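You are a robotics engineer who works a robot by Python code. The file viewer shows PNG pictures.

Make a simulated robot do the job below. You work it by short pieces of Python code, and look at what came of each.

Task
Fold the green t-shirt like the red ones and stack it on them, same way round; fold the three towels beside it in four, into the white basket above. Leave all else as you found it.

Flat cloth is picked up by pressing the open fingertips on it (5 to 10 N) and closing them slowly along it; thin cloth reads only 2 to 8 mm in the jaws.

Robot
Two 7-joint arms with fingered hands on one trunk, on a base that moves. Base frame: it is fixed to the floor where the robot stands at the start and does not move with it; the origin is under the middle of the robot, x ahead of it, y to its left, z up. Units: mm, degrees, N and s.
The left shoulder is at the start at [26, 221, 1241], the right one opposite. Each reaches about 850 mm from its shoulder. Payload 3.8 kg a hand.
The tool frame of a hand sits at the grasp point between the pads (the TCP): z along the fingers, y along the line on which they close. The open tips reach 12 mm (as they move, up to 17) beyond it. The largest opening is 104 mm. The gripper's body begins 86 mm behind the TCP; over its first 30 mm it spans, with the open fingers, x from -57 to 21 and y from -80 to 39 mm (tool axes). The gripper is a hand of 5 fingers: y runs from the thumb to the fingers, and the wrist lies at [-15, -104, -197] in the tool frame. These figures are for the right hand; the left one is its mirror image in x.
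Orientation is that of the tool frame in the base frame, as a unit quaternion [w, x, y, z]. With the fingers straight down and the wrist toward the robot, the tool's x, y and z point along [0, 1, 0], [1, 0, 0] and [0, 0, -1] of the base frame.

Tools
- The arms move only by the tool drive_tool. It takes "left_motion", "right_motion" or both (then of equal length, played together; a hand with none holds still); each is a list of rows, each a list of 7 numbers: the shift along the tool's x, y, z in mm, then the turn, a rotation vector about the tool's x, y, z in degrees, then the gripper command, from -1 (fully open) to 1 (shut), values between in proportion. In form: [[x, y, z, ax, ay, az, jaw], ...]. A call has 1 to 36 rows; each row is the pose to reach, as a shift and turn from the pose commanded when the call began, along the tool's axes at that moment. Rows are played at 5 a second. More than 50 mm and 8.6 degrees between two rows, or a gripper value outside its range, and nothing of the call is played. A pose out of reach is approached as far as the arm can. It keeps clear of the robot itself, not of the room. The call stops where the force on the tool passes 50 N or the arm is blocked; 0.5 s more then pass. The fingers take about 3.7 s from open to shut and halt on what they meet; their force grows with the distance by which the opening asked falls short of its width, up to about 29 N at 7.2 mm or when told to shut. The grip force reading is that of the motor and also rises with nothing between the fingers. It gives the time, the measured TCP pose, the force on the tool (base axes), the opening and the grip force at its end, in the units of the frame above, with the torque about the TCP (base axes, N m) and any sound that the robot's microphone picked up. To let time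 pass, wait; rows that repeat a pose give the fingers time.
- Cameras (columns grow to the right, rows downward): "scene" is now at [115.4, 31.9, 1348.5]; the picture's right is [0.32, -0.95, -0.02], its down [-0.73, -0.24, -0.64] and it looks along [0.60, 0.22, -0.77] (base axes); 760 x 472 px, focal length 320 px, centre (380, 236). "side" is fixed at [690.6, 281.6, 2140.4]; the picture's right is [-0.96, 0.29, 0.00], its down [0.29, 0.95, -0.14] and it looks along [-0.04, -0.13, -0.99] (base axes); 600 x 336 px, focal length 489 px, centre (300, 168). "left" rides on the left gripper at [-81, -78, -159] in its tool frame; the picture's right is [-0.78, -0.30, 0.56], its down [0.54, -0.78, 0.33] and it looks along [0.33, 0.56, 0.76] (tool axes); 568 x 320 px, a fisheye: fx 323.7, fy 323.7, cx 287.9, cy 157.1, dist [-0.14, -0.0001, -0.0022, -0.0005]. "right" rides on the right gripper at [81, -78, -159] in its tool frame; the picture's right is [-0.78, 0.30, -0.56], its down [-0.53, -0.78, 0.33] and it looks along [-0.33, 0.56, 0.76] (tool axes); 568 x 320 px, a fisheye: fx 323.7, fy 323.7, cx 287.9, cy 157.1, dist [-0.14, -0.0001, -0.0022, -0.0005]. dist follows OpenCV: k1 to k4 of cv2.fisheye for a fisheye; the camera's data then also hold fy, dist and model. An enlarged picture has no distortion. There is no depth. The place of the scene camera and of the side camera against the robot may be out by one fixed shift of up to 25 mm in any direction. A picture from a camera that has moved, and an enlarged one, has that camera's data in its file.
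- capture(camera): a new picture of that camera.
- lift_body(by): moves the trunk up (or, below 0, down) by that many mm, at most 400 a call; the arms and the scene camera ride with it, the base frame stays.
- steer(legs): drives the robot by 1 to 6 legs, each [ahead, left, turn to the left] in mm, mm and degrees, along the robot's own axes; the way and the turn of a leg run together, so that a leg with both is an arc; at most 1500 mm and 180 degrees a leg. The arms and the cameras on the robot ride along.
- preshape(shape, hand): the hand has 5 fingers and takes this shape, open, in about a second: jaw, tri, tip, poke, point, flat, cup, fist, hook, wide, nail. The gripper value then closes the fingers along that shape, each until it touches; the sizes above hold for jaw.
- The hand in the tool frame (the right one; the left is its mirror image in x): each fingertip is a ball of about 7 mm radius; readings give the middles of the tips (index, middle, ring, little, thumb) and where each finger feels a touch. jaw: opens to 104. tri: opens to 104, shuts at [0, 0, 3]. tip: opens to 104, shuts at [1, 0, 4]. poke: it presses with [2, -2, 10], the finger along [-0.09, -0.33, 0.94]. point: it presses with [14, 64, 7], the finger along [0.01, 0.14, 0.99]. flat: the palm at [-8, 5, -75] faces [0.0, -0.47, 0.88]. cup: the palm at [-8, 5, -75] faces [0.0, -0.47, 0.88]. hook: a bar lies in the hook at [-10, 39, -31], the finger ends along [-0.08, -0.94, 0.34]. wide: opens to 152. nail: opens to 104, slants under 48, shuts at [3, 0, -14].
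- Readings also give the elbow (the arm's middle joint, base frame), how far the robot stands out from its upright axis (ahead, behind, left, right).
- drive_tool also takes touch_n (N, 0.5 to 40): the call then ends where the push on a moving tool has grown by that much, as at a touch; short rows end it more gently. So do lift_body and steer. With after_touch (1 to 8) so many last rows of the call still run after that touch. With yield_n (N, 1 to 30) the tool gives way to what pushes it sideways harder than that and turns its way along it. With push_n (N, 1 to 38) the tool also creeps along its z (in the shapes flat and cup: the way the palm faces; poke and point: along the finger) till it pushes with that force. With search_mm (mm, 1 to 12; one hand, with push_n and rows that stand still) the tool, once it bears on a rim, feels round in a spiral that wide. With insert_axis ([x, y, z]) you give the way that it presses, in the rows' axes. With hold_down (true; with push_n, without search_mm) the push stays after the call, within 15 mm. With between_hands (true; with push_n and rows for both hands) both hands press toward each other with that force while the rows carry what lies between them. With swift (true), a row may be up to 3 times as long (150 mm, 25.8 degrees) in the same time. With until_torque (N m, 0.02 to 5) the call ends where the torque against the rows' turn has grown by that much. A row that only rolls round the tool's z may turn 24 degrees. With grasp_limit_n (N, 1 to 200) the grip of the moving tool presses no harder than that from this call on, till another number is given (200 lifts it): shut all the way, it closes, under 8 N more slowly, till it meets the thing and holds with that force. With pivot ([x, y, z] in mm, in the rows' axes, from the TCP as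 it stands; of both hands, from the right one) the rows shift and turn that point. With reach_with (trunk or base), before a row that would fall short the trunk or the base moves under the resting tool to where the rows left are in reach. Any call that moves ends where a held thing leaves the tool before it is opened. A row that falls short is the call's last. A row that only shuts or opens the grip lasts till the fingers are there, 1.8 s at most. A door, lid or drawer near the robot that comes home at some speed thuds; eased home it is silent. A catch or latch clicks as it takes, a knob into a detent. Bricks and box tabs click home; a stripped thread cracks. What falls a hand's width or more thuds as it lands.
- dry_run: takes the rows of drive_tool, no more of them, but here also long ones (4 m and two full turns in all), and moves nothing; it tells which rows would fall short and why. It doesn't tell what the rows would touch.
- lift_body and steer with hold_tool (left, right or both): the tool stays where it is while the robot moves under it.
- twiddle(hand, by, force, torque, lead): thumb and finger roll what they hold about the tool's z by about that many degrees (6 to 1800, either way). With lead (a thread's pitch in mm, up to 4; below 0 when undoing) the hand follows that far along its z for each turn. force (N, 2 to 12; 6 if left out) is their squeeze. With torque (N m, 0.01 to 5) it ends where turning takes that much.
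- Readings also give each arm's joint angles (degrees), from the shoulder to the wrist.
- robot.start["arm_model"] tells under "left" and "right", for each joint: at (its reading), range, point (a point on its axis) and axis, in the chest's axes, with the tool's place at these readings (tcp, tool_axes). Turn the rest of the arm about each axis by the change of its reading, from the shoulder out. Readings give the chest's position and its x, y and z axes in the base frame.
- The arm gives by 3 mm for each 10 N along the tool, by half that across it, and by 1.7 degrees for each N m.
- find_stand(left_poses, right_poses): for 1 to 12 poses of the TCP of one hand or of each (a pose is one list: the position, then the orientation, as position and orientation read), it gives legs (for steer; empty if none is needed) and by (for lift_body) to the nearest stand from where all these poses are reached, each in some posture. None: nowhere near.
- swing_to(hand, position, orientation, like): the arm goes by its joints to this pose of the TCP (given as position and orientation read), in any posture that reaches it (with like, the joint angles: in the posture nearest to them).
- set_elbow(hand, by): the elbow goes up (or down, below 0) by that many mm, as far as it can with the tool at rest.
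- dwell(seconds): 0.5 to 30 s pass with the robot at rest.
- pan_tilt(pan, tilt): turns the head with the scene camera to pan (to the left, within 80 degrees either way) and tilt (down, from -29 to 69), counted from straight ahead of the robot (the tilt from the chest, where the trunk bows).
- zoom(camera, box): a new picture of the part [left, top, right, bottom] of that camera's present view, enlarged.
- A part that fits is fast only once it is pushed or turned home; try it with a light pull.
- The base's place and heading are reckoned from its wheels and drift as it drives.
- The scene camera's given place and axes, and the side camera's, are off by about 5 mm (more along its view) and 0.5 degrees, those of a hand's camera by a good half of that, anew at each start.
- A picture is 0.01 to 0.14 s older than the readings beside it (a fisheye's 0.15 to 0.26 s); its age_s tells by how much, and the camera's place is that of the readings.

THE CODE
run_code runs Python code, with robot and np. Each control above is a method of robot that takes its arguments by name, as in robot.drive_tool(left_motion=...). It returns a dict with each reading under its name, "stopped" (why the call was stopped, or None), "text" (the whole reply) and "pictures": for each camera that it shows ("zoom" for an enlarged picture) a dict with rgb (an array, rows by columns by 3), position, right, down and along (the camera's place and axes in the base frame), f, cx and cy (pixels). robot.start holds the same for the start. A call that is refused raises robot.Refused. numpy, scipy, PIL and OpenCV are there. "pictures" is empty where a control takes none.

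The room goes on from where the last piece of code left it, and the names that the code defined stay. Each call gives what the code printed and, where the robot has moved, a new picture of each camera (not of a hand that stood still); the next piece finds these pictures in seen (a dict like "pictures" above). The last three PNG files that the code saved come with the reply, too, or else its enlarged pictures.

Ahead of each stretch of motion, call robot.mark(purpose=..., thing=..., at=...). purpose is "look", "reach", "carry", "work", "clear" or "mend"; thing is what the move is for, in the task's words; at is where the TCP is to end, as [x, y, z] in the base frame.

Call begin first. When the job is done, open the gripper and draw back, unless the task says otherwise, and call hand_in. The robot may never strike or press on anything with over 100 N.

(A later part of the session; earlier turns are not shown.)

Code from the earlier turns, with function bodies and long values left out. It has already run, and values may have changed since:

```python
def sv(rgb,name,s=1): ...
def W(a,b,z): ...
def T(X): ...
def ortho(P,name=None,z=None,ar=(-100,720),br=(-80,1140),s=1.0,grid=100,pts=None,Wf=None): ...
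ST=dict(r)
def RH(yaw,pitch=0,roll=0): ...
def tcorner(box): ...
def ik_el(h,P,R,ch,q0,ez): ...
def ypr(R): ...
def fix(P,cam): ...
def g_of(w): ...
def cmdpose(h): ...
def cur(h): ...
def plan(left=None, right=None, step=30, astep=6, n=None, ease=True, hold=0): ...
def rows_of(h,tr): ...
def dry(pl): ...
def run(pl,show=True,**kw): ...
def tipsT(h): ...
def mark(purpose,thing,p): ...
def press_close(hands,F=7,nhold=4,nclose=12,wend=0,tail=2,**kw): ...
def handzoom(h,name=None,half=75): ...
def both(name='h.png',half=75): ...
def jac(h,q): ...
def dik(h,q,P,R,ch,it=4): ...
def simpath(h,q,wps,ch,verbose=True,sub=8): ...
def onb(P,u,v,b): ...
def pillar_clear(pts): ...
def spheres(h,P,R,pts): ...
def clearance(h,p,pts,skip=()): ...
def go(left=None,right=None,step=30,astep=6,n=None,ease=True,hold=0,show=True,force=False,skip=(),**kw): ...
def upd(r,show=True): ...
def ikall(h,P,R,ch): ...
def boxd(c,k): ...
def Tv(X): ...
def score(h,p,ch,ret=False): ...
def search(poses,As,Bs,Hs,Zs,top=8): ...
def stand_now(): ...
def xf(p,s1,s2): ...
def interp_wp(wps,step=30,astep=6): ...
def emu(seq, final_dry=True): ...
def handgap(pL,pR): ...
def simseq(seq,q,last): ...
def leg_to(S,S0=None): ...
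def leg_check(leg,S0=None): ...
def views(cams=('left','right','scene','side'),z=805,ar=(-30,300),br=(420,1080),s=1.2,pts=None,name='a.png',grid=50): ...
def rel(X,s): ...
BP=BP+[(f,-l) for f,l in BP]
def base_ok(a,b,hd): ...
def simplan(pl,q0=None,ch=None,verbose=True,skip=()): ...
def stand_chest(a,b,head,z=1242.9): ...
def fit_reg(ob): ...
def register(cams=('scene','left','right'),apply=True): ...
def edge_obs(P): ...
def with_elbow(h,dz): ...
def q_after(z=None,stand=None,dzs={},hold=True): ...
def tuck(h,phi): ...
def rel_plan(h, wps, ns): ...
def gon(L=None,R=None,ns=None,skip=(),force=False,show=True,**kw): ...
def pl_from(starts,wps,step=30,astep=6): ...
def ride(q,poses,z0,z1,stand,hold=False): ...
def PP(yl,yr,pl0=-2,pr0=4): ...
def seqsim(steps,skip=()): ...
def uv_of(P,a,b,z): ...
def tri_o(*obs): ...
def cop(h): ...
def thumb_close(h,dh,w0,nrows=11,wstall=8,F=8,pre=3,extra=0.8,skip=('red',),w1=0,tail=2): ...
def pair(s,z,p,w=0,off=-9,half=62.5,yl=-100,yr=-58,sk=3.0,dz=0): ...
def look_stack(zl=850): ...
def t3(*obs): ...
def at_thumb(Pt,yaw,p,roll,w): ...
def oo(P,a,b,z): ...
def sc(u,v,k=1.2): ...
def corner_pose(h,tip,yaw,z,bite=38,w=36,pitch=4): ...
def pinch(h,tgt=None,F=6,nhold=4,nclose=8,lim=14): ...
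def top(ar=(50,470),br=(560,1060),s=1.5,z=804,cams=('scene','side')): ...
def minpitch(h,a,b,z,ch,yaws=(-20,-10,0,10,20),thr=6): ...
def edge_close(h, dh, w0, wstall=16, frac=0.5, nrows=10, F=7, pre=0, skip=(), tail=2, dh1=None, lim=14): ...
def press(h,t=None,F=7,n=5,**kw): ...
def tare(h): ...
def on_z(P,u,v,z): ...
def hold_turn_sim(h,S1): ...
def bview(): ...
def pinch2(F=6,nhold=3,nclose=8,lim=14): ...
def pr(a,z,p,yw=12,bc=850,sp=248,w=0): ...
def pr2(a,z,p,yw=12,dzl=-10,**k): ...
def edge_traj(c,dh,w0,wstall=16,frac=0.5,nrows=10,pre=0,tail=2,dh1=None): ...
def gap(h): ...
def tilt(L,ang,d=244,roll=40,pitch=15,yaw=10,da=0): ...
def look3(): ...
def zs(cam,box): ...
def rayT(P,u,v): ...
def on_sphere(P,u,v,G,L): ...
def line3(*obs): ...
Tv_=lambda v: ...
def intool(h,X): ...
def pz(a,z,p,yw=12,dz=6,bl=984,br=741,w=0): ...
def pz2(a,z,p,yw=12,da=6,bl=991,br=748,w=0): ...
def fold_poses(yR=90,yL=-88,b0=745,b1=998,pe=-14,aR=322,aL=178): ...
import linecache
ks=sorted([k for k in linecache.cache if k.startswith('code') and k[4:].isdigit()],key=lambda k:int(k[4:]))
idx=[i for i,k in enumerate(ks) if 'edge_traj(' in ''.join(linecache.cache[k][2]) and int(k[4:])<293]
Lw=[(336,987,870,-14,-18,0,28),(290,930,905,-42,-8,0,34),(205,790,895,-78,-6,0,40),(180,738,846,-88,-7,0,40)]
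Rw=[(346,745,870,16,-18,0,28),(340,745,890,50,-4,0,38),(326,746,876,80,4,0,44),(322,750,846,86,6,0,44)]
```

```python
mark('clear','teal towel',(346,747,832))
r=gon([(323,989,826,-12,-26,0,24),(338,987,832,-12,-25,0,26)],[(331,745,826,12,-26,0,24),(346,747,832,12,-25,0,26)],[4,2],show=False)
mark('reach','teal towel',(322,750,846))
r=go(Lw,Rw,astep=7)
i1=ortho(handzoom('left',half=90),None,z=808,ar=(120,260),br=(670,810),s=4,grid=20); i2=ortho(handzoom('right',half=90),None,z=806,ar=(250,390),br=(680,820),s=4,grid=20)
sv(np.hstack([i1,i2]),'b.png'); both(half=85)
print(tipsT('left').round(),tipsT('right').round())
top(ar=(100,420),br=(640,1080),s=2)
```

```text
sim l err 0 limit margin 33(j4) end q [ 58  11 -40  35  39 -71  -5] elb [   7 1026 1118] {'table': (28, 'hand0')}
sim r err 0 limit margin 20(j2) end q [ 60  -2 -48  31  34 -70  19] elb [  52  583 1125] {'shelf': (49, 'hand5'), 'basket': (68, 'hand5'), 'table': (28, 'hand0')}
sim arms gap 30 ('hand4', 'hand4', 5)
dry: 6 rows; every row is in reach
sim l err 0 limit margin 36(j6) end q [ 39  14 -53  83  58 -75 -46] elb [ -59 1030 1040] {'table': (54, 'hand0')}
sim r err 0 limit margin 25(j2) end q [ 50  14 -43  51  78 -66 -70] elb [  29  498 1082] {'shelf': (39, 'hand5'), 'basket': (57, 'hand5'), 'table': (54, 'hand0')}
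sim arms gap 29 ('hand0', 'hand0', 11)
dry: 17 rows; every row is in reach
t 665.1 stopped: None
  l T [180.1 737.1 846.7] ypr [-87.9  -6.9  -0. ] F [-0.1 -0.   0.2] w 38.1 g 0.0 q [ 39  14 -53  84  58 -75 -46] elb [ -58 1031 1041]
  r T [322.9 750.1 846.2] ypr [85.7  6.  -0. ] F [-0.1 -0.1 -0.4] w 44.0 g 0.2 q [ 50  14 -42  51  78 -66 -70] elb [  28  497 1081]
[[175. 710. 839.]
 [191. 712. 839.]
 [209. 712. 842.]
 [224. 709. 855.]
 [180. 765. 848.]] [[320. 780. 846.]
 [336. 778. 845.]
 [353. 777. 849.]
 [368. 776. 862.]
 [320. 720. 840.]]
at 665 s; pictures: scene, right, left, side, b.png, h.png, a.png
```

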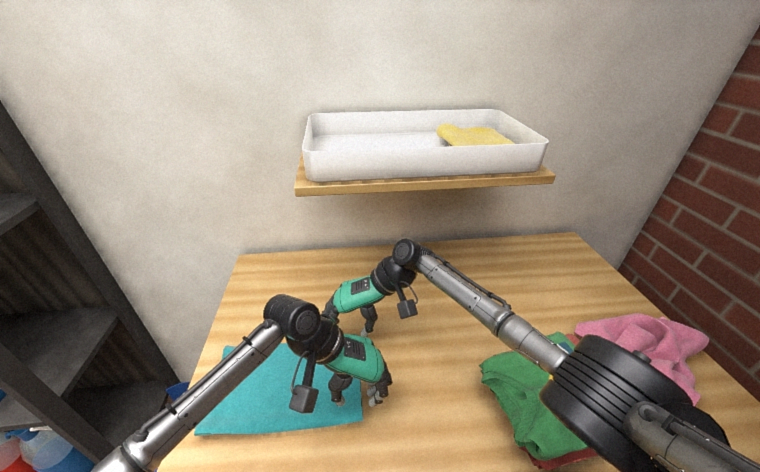

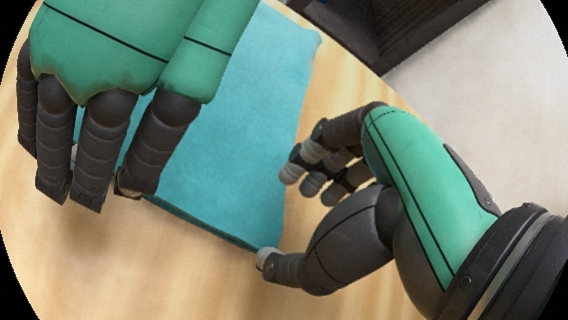

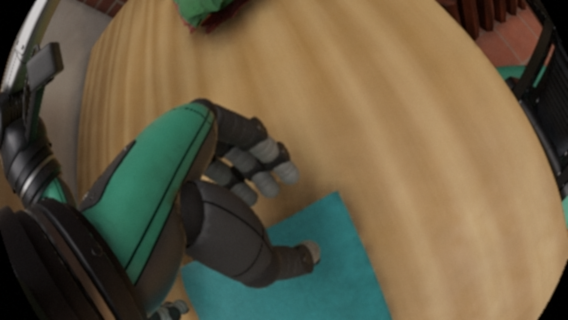

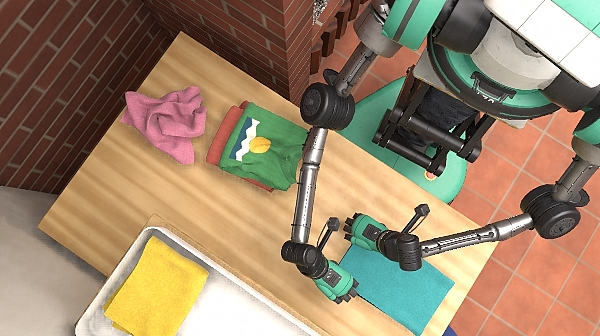

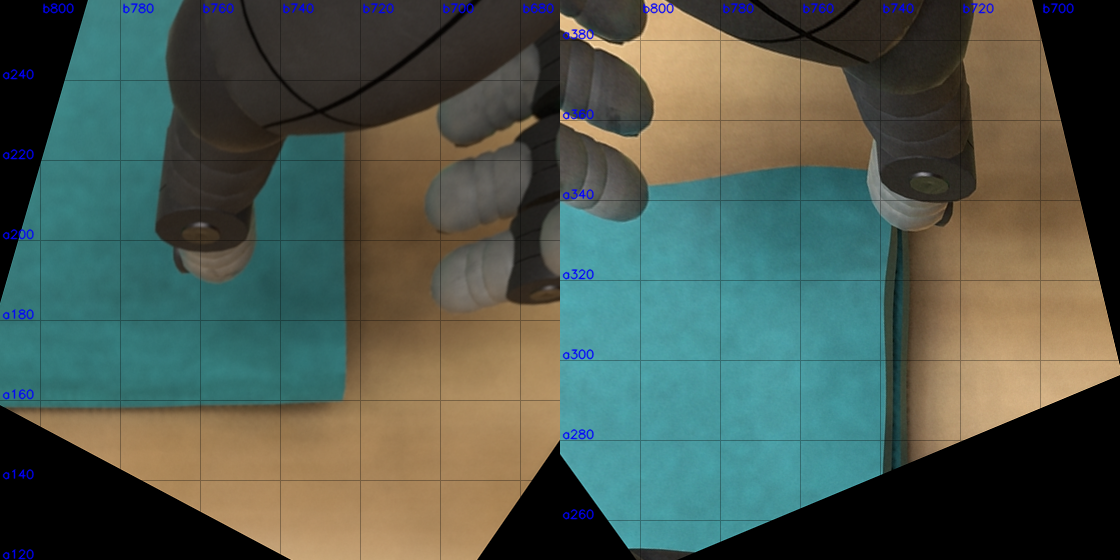

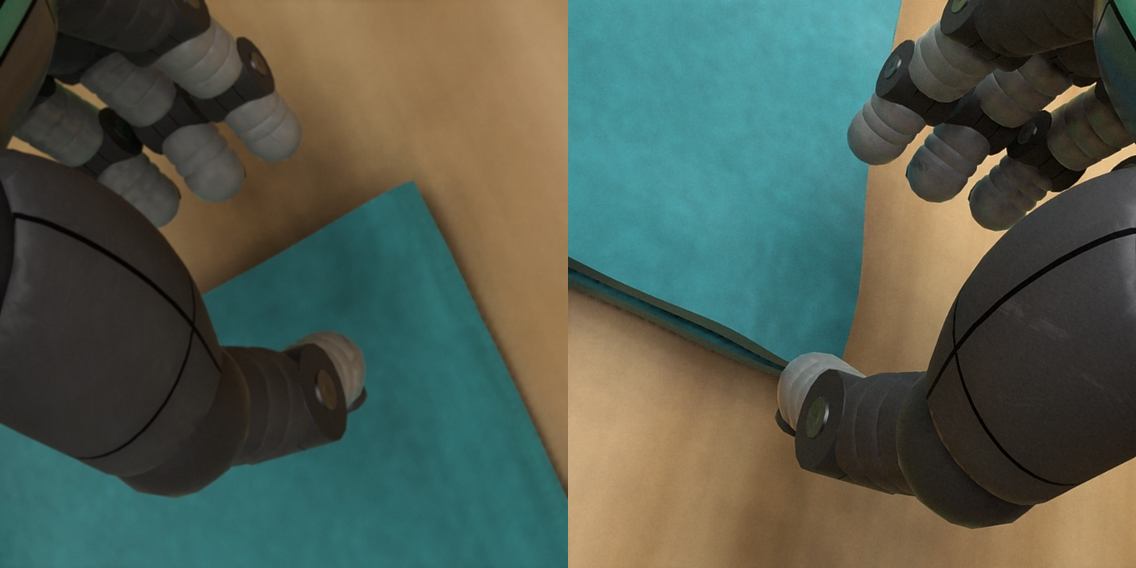

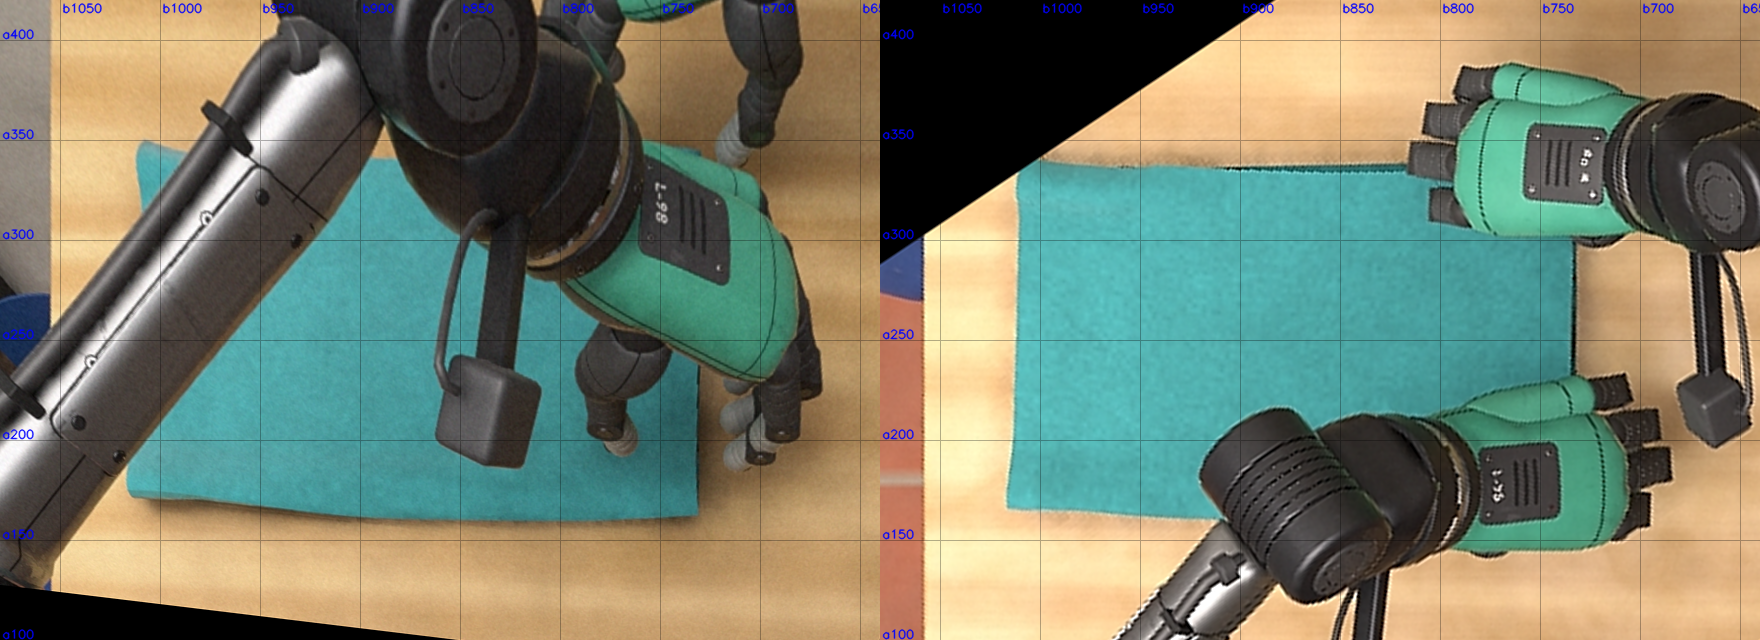

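```python
mark('reach','teal towel',(320,751,814))
r=go([(179,738,819,-88,-5.5,0,42)],[(320,751,819,87,6.0,0,44)],step=12,show=False)
tare('left'); tare('right')
print(tipsT('left').round(),tipsT('right').round())
mark('work','teal towel',(320,748,814))
pl={'left':edge_traj(cur('left'),-5.0,42,wstall=11,frac=0.45,nrows=12,pre=5,tail=2),'right':edge_traj(cur('right'),5.0,44,wstall=11,frac=0.55,nrows=12,pre=5,tail=2)}
ok,_=simplan(pl); assert ok
r=run(pl,push_n=9,grasp_limit_n=14)
print(tipsT('left').round(),tipsT('right').round(),gap('left'),gap('right'))
both(half=75)
```

```text
sim l err 0 limit margin 36(j2) end q [ 37  14 -53  80  59 -71 -50] elb [ -66 1029 1034] {'table': (37, 'hand0')}
sim r err 0 limit margin 33(j2) end q [ 50  11 -42  44  79 -65 -76] elb [  29  511 1081] {'shelf': (58, 'hand5'), 'table': (43, 'hand0')}
sim arms gap 36 ('hand1', 'hand4', 0)
dry: 4 rows; every row is in reach
[[174. 710. 813.]
 [191. 712. 813.]
 [208. 712. 815.]
 [223. 709. 827.]
 [179. 766. 819.]] [[316. 779. 819.]
 [332. 779. 818.]
 [350. 778. 823.]
 [365. 778. 835.]
 [318. 721. 814.]]
sim l err 0 limit margin 35(j2) end q [ 40  12 -56  79  55 -75 -46] elb [ -56 1020 1040] {'table': (33, 'hand0')}
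sim r err 0 limit margin 33(j2) end q [ 48  11 -39  42  83 -65 -82] elb [  26  510 1076] {'table': (43, 'hand0')}
sim arms gap 38 ('hand1', 'hand4', 13)
t 670.5 stopped: None
  l T [179.1 738.3 814.6] ypr [-88.1 -11.3   0.4] F [ 0.1 -1.6  8.9] w 12.7 g 13.9 q [ 40  12 -56  78  54 -74 -46] elb [ -56 1019 1039]
  r T [319.8 754.1 817. ] ypr [87.2 11.8 -0.2] F [-1.9  0.1  9.4] w 12.7 g 14.3 q [ 49  10 -38  40  83 -65 -83] elb [  27  514 1077]
   ['left_touch: [[-10.5, 13.5, 10.7], -, -, -, -]']
[[174. 727. 809.]
 [191. 727. 809.]
 [207. 730. 812.]
 [223. 727. 825.]
 [178. 742. 816.]] [[314. 768. 815.]
 [331. 765. 817.]
 [349. 760. 819.]
 [363. 759. 831.]
 [318. 750. 816.]] [3.7 7.6] [5.1 6.7]
at 671 s; pictures: scene, right, left, side, h.png
```

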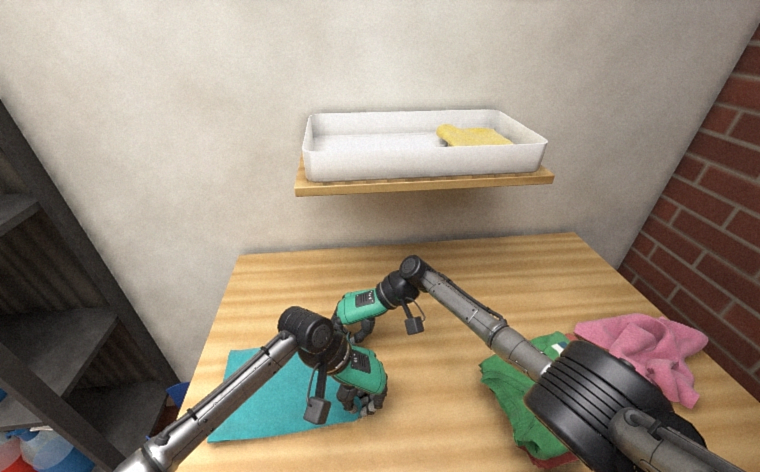

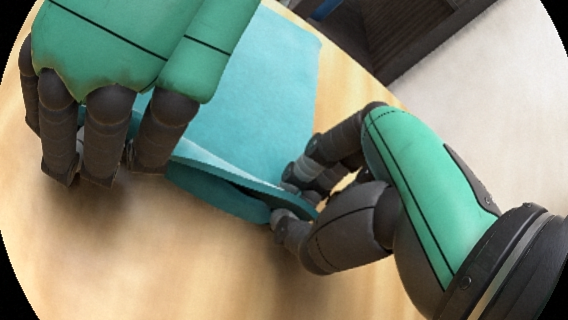

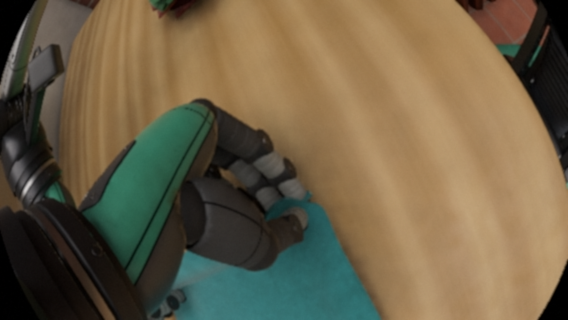

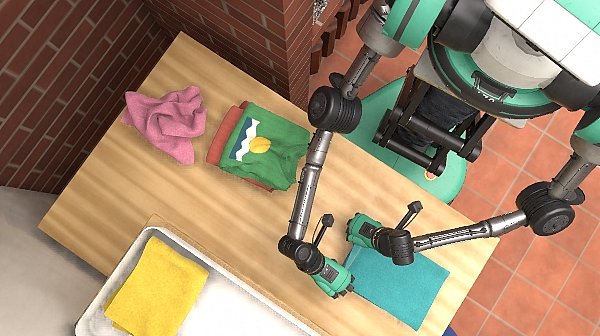

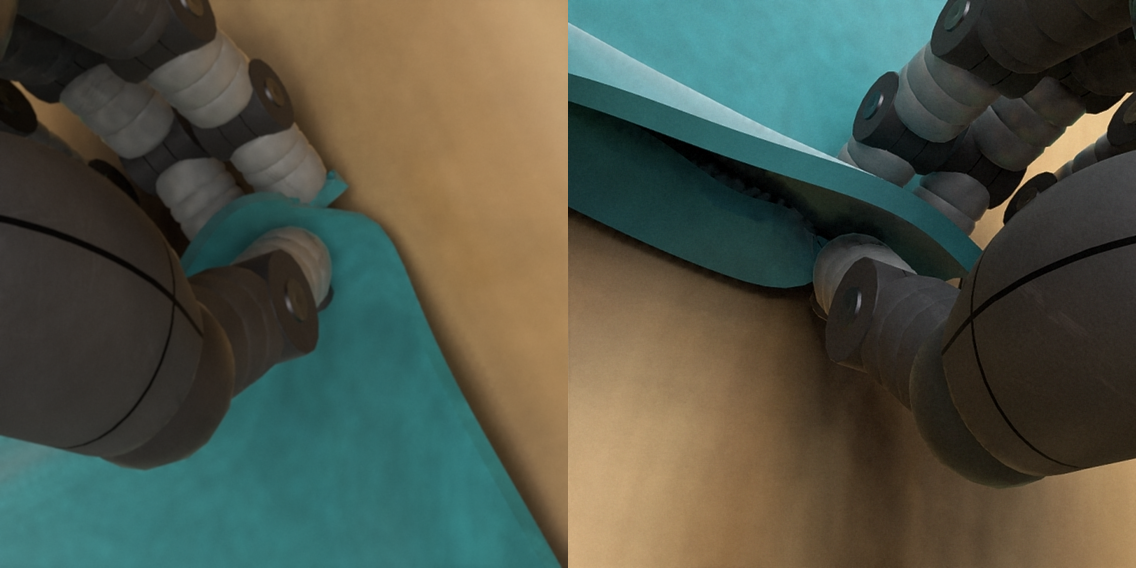

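```python
mark('work','teal towel',(320,768,858))
r=go([(179,741,830,-88,-10,0,0),(179,752,858,-88,-7,0,0)],[(319,756,832,86,11,0,0),(318,764,860,84,8,0,0)],step=12)
print(gap('left'),gap('right'),ST['left_width'],ST['right_width'])
both(half=85)
sv(zs('right',[90,100,350,320])['rgb'],'b.png',1.5)
top(ar=(100,420),br=(640,1080),s=2)
```

```text
sim l err 0 limit margin 34(j2) end q [ 39  16 -52  86  59 -77 -46] elb [ -62 1042 1043] {'table': (32, 'hand0')}
sim r err 0 limit margin 33(j2) end q [ 48  14 -42  55  77 -65 -66] elb [  22  494 1076] {'shelf': (54, 'hand5'), 'table': (46, 'hand0')}
sim arms gap 35 ('hand1', 'hand4', 4)
dry: 6 rows; every row is in reach
t 672.2 stopped: None
  l T [179.8 754.2 855.8] ypr [-87.8  -7.2  -0.3] F [ 0.2 -0.2 -0.1] w 9.2 g 14.4 q [ 39  16 -52  86  59 -77 -46] elb [ -61 1042 1043]
  r T [317.7 762.  856.6] ypr [83.8  7.8  0. ] F [-0.6 -0.2 -0.3] w 6.8 g 13.7 q [ 48  14 -41  56  77 -65 -66] elb [  22  493 1074]
[4.  7.1] [3.7 4.2] 9.2 6.8
at 672 s; pictures: scene, right, left, side, h.png, b.png, a.png
```

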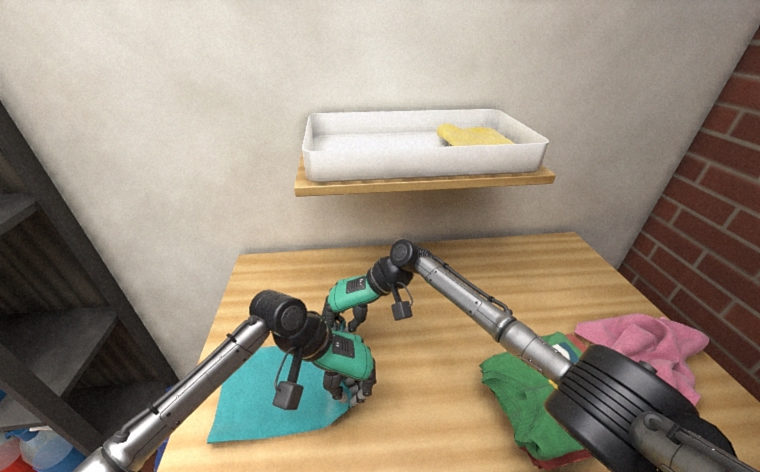

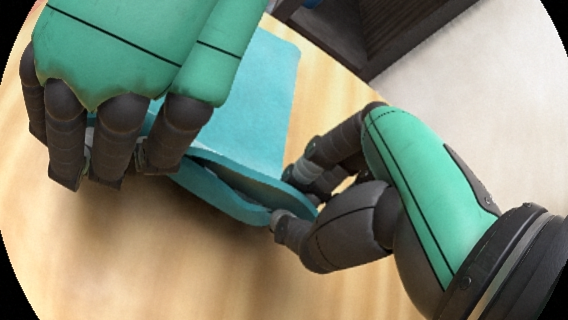

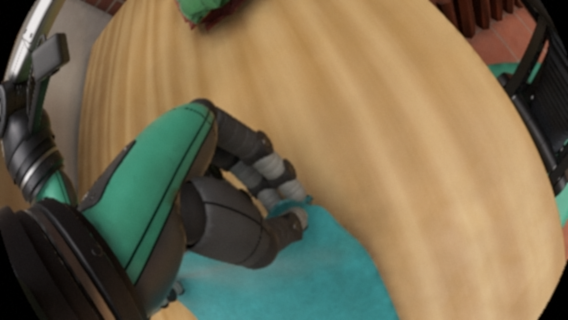

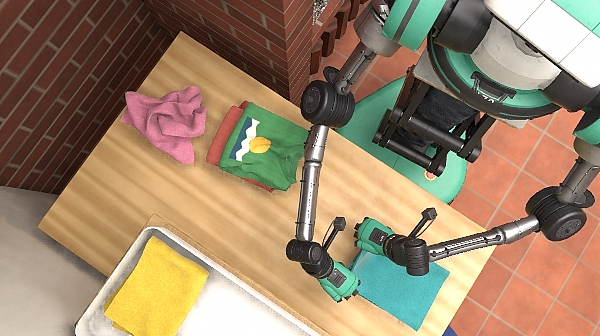

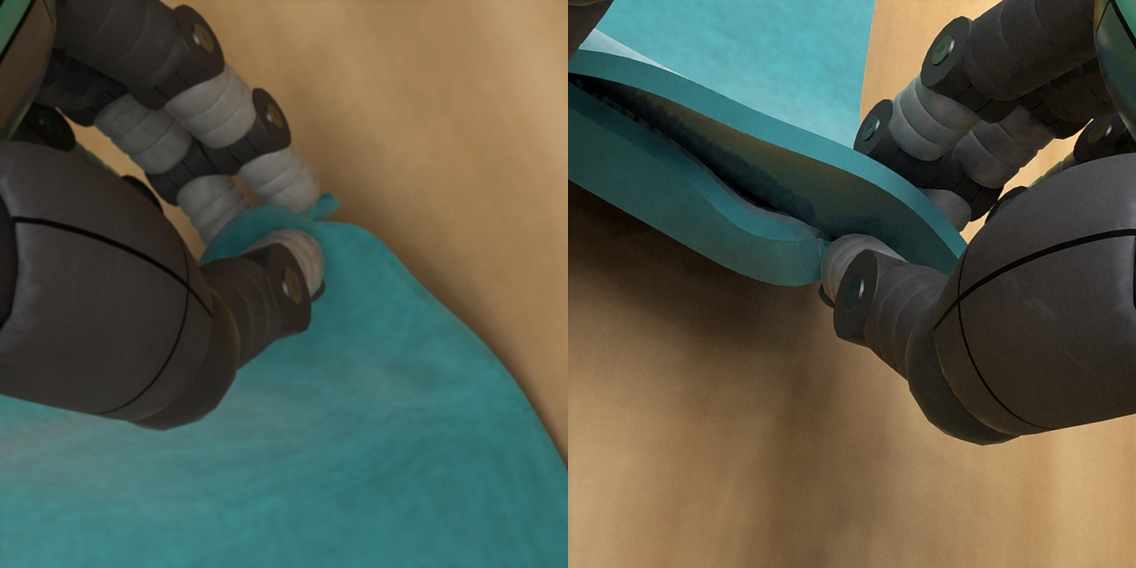

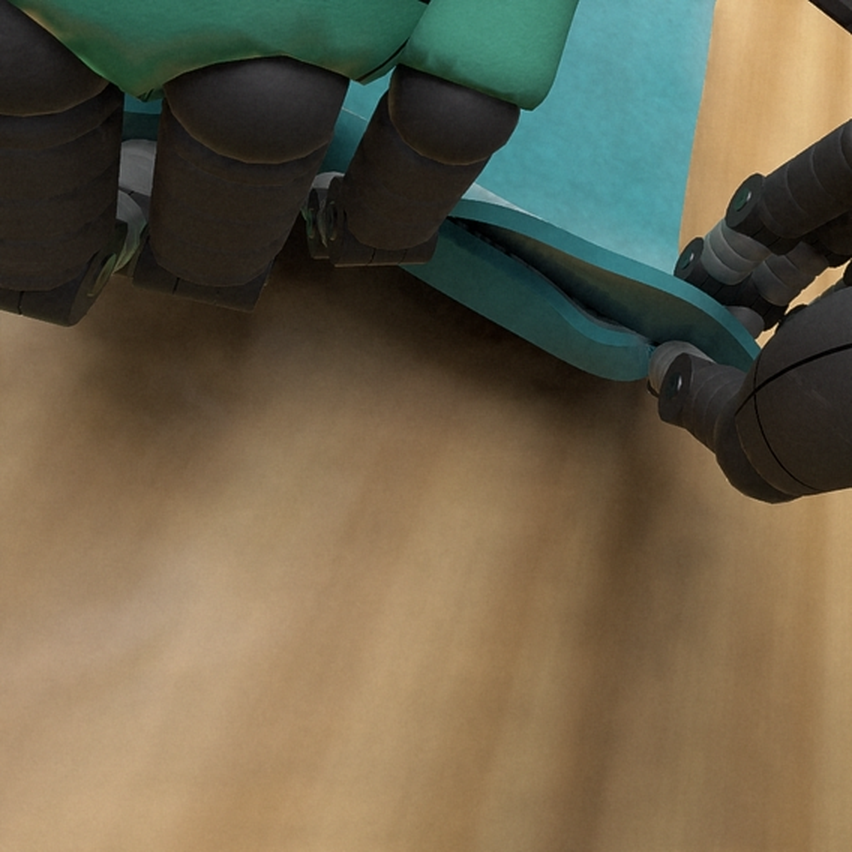

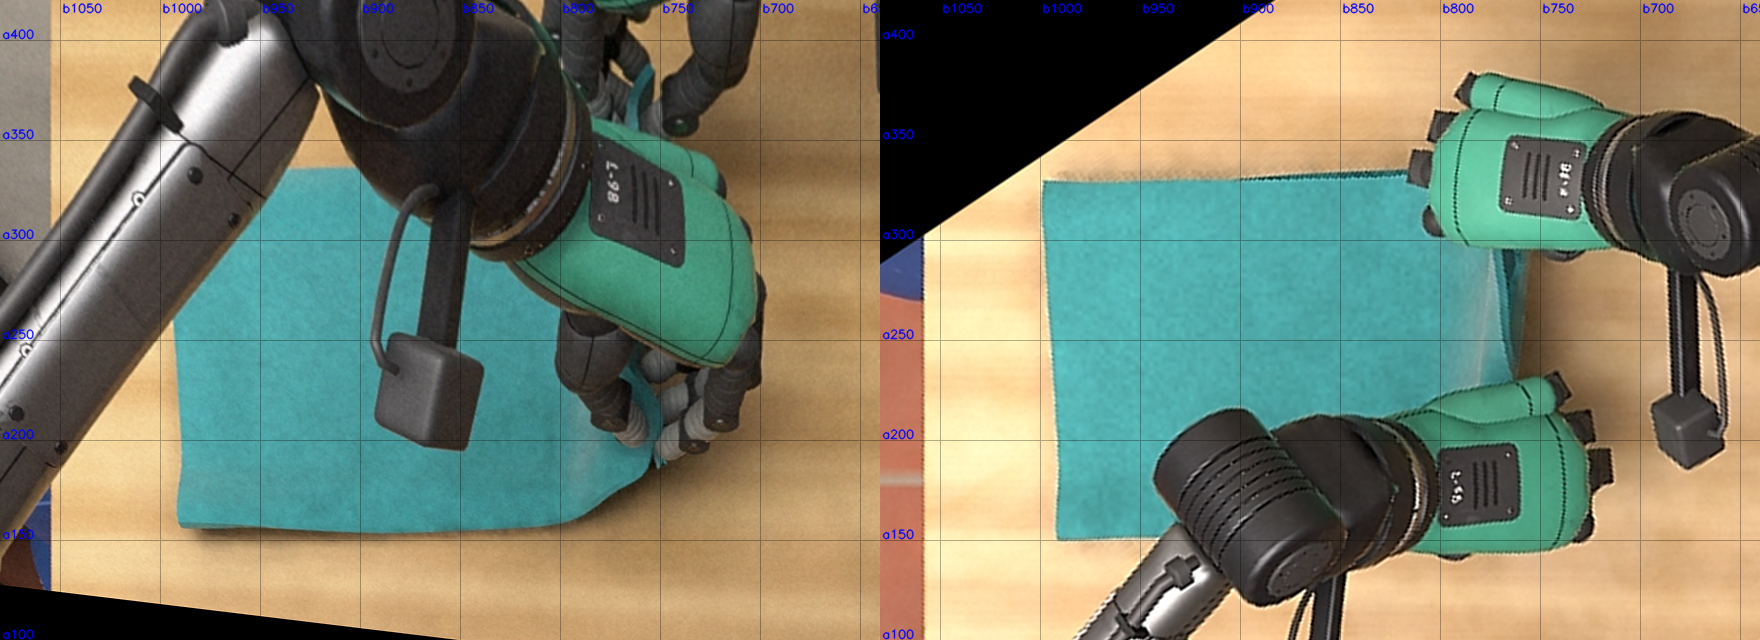

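```python
Lw=[(178,795,900,-88,-2,0,0),(176,852,920,-88,3,0,0)]; Rw=[(317,802,900,82,4,0,0),(314,858,920,78,0,0,0)]
q,po=seqsim([('move',Lw,Rw)])
s0=np.array(stand_now()); z=ST['chest position'][2]
for t in np.linspace(0,1,6)[1:]:
    s=s0+np.array([0,0,21*t]); c=stand_chest(*s,z=z)
    for h in q:
        q[h],e,pts=dik(h,q[h],W(*po[h][:3]),RH(*po[h][3:6]),c)
        if t==1 or t==0.4: print(h,round(e),np.round(q[h]),np.round(T(pts[3])))
pl=pl_from(po,{'left':[(174,915,900,-88,10,0,0),(172,955,866,-88,18,0,0),(171,972,836,-88,22,0,0)],'right':[(312,920,900,76,-5,0,0),(310,960,866,74,-10,0,0),(309,977,836,74,-13,0,0)]})
simplan(pl,q0=q,ch=c)
```

```text
-- move 
sim l err 0 limit margin 34(j6) end q [ 34  31 -38  96  77 -81 -55] elb [-101 1118 1055] {}
sim r err 0 limit margin 26(j2) end q [ 57   4 -49  55  64 -66 -41] elb [  45  553 1111] {'shelf': (34, 'hand5'), 'basket': (44, 'hand5'), 'bskL': (64, 'hand5')}
sim arms gap 35 ('hand1', 'hand4', 5)
left 0 [ 41.  21. -44.  88.  76. -83. -59.] [-112. 1095. 1058.]
right 0 [ 52.  17. -46.  68.  63. -67. -34.] [  66.  529. 1093.]
left 0 [ 49.   6. -51.  73.  75. -85. -66.] [-127. 1060. 1074.]
right 0 [ 42.  34. -39.  84.  64. -66. -26.] [  97.  502. 1083.]
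sim l err 0 limit margin 25(j6) end q [  50    7  -39   35   91  -90 -106] elb [-124 1071 1083] {'table': (60, 'hand3')}
sim r err 0 limit margin 26(j2) end q [ 58   4 -51  39  52 -61 -25] elb [  95  674 1113] {'shelf': (41, 'hand5'), 'basket': (46, 'hand5'), 'table': (49, 'hand0'), 'bskL': (49, 'hand5')}
sim arms gap 35 ('hand1', 'hand4', 0)
at 672 s; pictures: none, as the robot has not moved
```

```python
mark('work','teal towel',(314,858,918))
r=go([(178,795,898,-88,-2,0,0),(176,852,916,-88,3,0,0)],[(317,802,898,82,4,0,0),(314,858,916,78,0,0,0)],step=20,show=False)
print(r['stopped'])
r=upd(robot.steer(legs=[[0,0,20]],hold_tool='both'))
print(stand_now(),gap('left'),gap('right'))
both(half=85)
top(ar=(100,420),br=(700,1080),s=2)
```

```text
sim l err 0 limit margin 34(j6) end q [ 34  32 -38  97  77 -80 -55] elb [-100 1119 1054] {}
sim r err 0 limit margin 26(j2) end q [ 57   4 -49  56  63 -66 -41] elb [  47  551 1107] {'shelf': (34, 'hand5'), 'basket': (45, 'hand5'), 'bskL': (65, 'hand5')}
sim arms gap 35 ('hand1', 'hand4', 7)
dry: 8 rows; every row is in reach
None
t 677.7 stopped: None
  l T [176.2 852.7 916. ] ypr [-88.1   3.   -0.3] F [ 0.7 -0.2  0.1] w 8.9 g 13.9 q [ 48   8 -50  75  75 -85 -66] elb [-125 1062 1069]
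  r T [313.7 859.6 915.7] ypr [78.5  0.1  0.2] F [-1.2 -0.2 -0.3] w 4.6 g 13.4 q [ 42  32 -39  83  64 -66 -27] elb [  96  504 1080]
(np.float64(-241.2244770838495), np.float64(744.1194976927038), np.float64(25.064754782547986)) [4.7 7.1] [2.9 3.3]
at 678 s; pictures: scene, right, left, side, h.png, a.png
```

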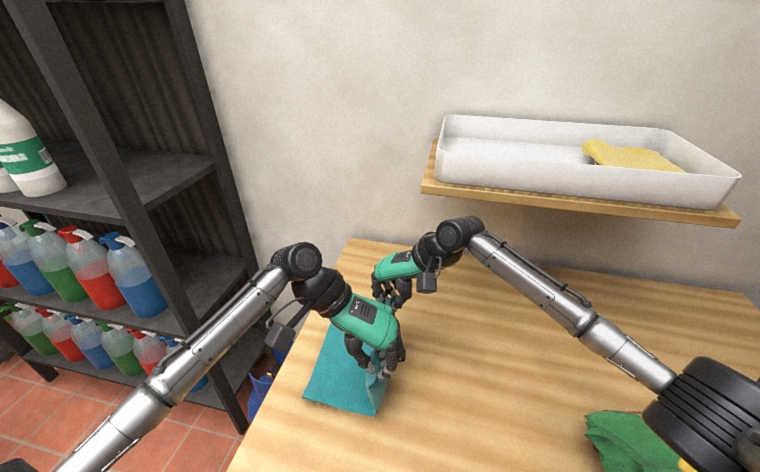

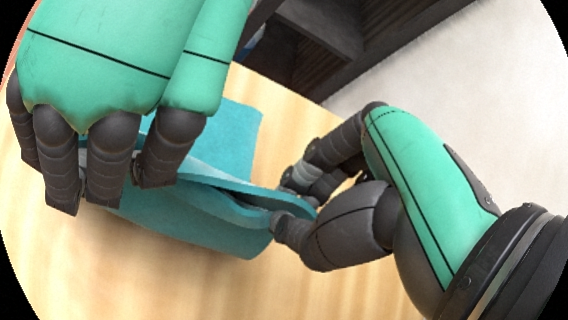

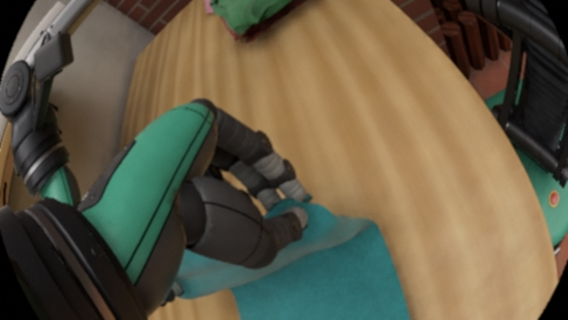

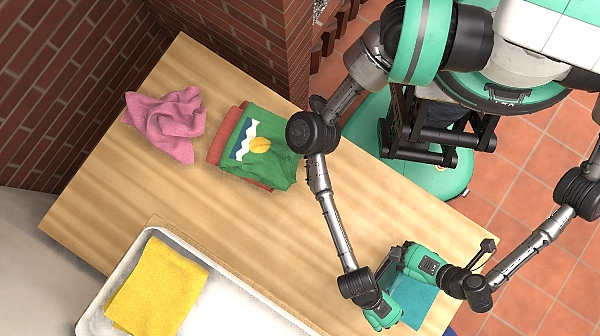

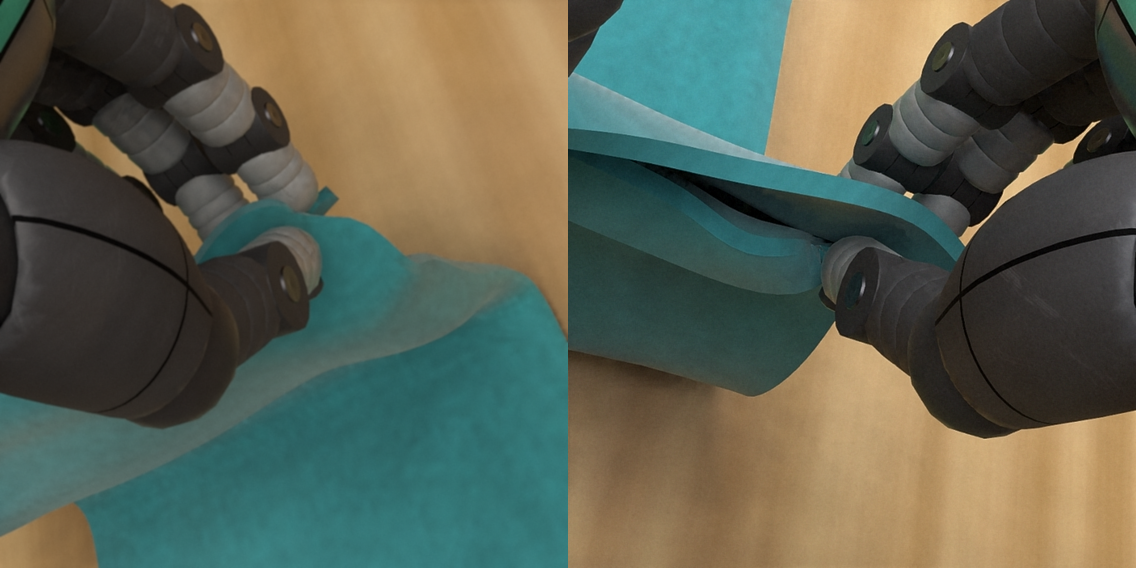

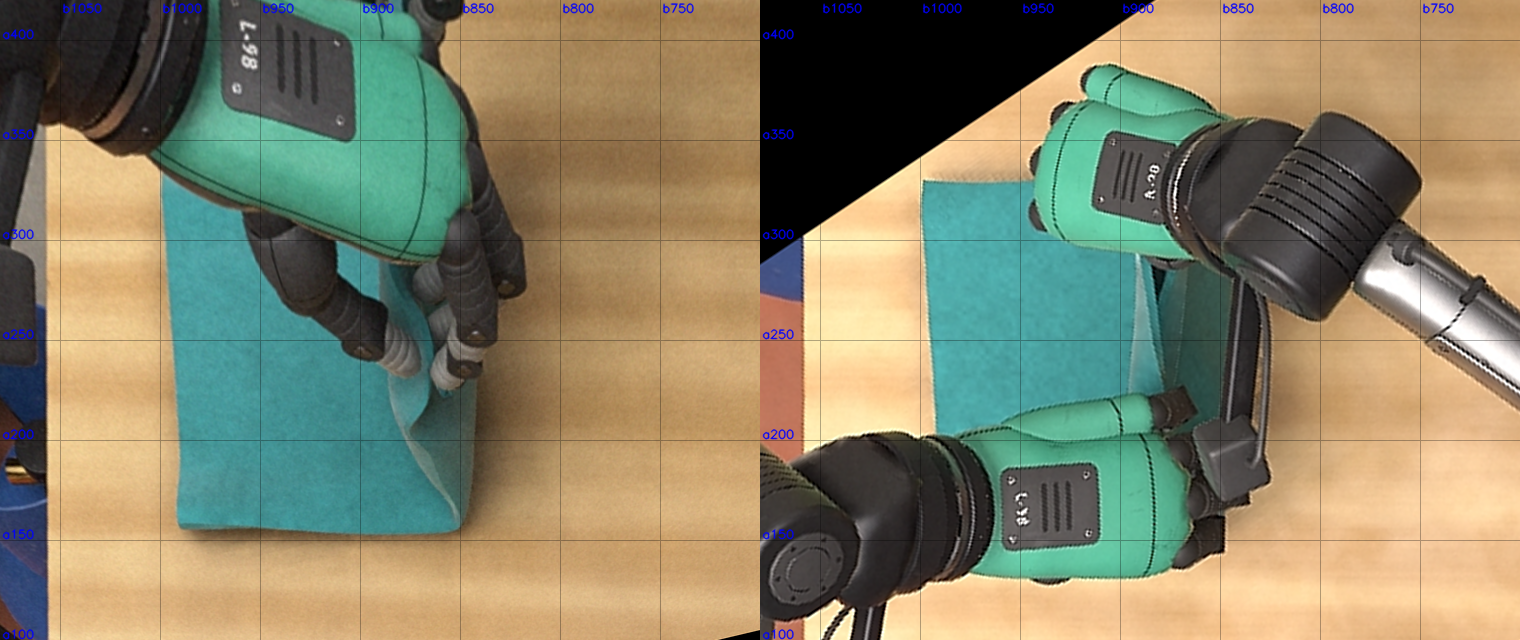

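```python
mark('work','teal towel',(310,974,840))
r=go([(175,912,902,-88,10,0,0),(174,950,870,-88,18,0,0),(173,966,842,-88,22,0,0)],[(312,920,902,77,-5,0,0),(311,958,870,76,-11,0,0),(310,974,842,76,-14,0,0)],step=18)
print(gap('left'),gap('right'))
both(half=85)
top(ar=(100,420),br=(760,1080),s=2.5,z=812)
sv(zs('scene',[250,290,430,440])['rgb'],'s.png',1.3)
```

```text
sim l err 0 limit margin 25(j6) end q [  47   10  -38   42   91  -90 -102] elb [-130 1076 1072] {'table': (66, 'hand3')}
sim r err 0 limit margin 24(j2) end q [ 60   2 -51  37  52 -62 -27] elb [  97  676 1119] {'shelf': (40, 'hand5'), 'basket': (46, 'hand5'), 'table': (54, 'hand0'), 'bskL': (48, 'hand5')}
sim arms gap 35 ('hand1', 'hand4', 0)
dry: 10 rows; every row is in reach
t 680.4 stopped: None
  l T [173.2 966.  842.1] ypr [-88.   21.7  -0. ] F [ 0.6 -0.2 -0.2] w 8.9 g 14.1 q [  47   10  -38   43   90  -90 -102] elb [-131 1075 1071]
  r T [310.1 974.2 842.8] ypr [ 75.9 -14.1  -0.3] F [-0.7 -0.3  0.8] w 3.8 g 13.6 q [ 59   2 -50  38  51 -63 -27] elb [  95  676 1118]
[4.3 5.6] [3.4 4.9]
at 680 s; pictures: scene, right, left, side, h.png, a.png, s.png
```

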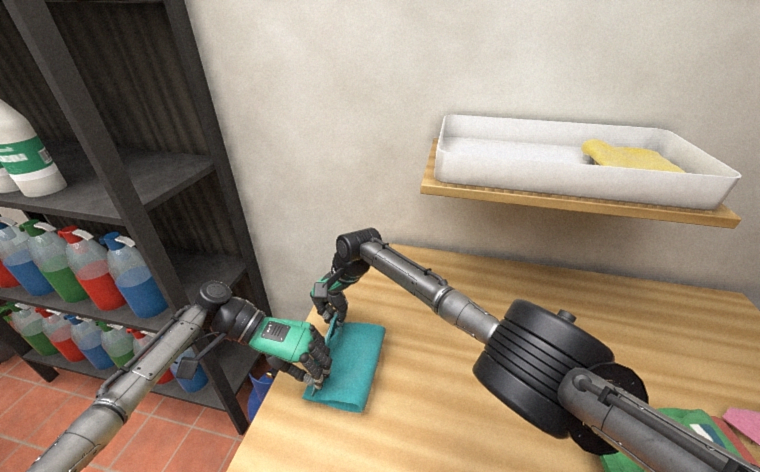

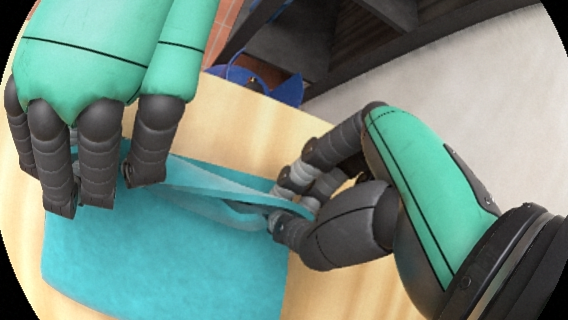

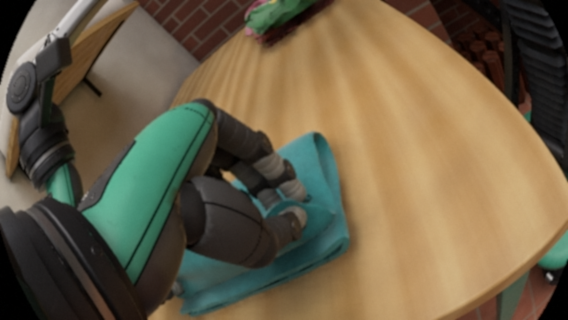

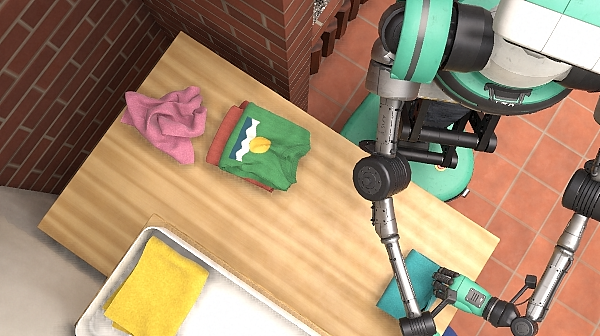

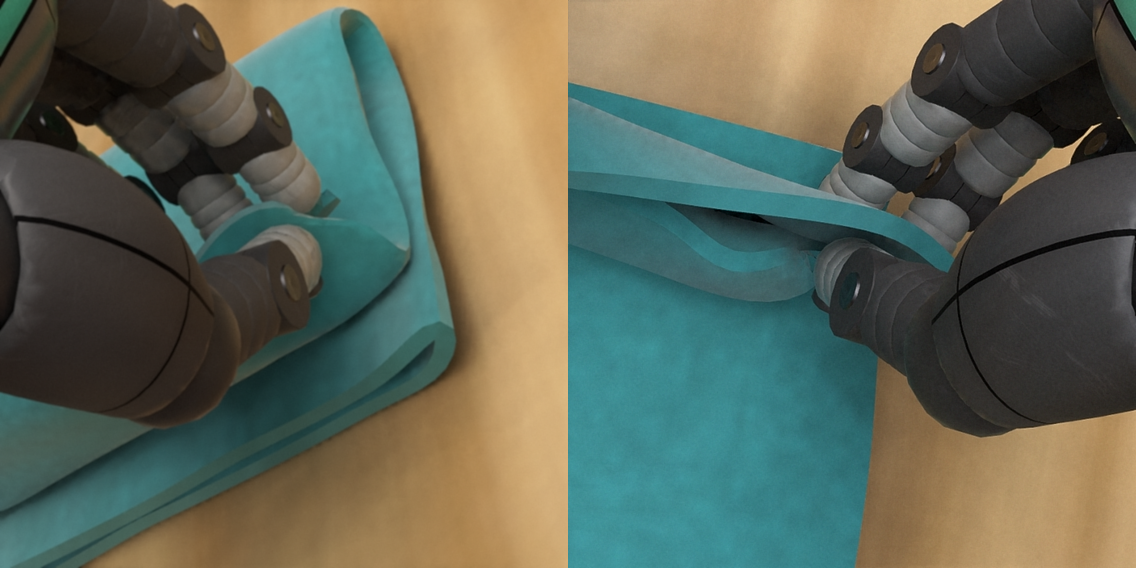

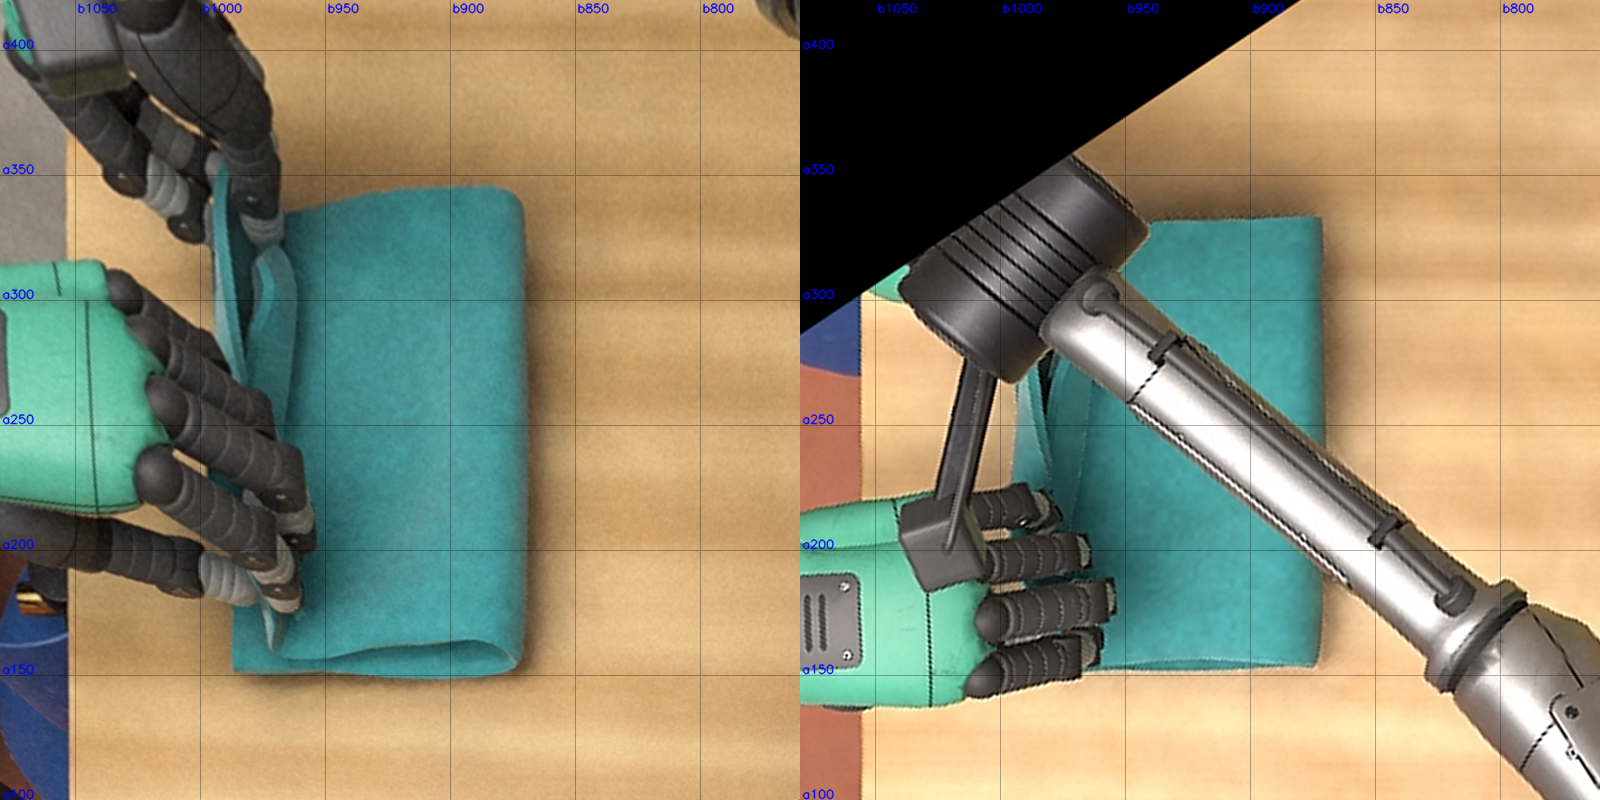

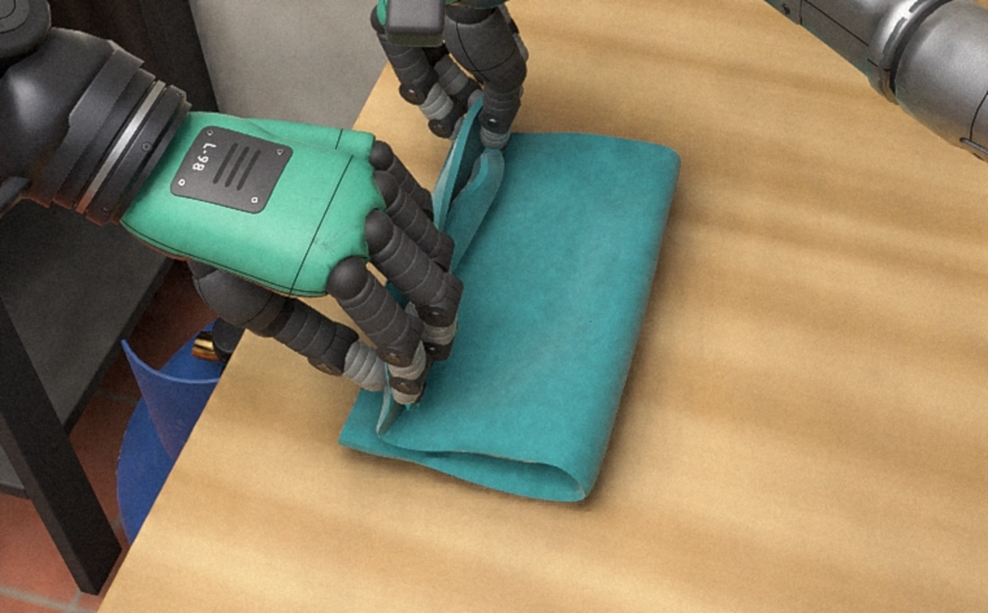

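```python
mark('clear','teal towel',(308,1000,875))
r=gon([(173,965,838,-88,22,0,12),(173,966,837,-88,21,0,26),(173,992,834,-88,16,0,28),(170,1020,845,-86,10,0,28),(165,1030,885,-82,6,0,30)],
      [(310,973,838,76,-13,0,12),(310,974,837,76,-12,0,26),(310,998,834,75,-6,0,28),(308,1018,843,74,0,0,28),(300,1005,885,70,4,0,30)],[2,3,3,2,3])
top(ar=(100,420),br=(760,1080),s=2.5,z=815)
sv(zs('scene',[250,290,430,440])['rgb'],'s.png',1.3)
```

```text
sim l err 0 limit margin 25(j6) end q [ 46  21 -40  65  83 -88 -84] elb [-165 1122 1076] {'table': (61, 'hand0')}
sim r err 0 limit margin 24(j2) end q [ 49  11 -47  64  47 -54 -14] elb [  89  616 1076] {'table': (51, 'hand0')}
sim arms gap 44 ('hand1', 'hand4', 8)
dry: 13 rows; every row is in reach
t 684.0 stopped: None
  l T [ 164.5 1030.1  885.2] ypr [-82.2   6.3  -0.2] F [-0.2 -0.2 -0.2] w 29.7 g 0.1 q [ 47  21 -40  65  84 -88 -84] elb [-165 1124 1078]
  r T [ 300.  1005.7  884.5] ypr [70.2  4.3  0.1] F [ 0.2 -0.3  0.1] w 31.1 g 0.0 q [ 49  12 -47  64  48 -53 -14] elb [  89  615 1076]
at 684 s; pictures: scene, right, left, side, a.png, s.png
```

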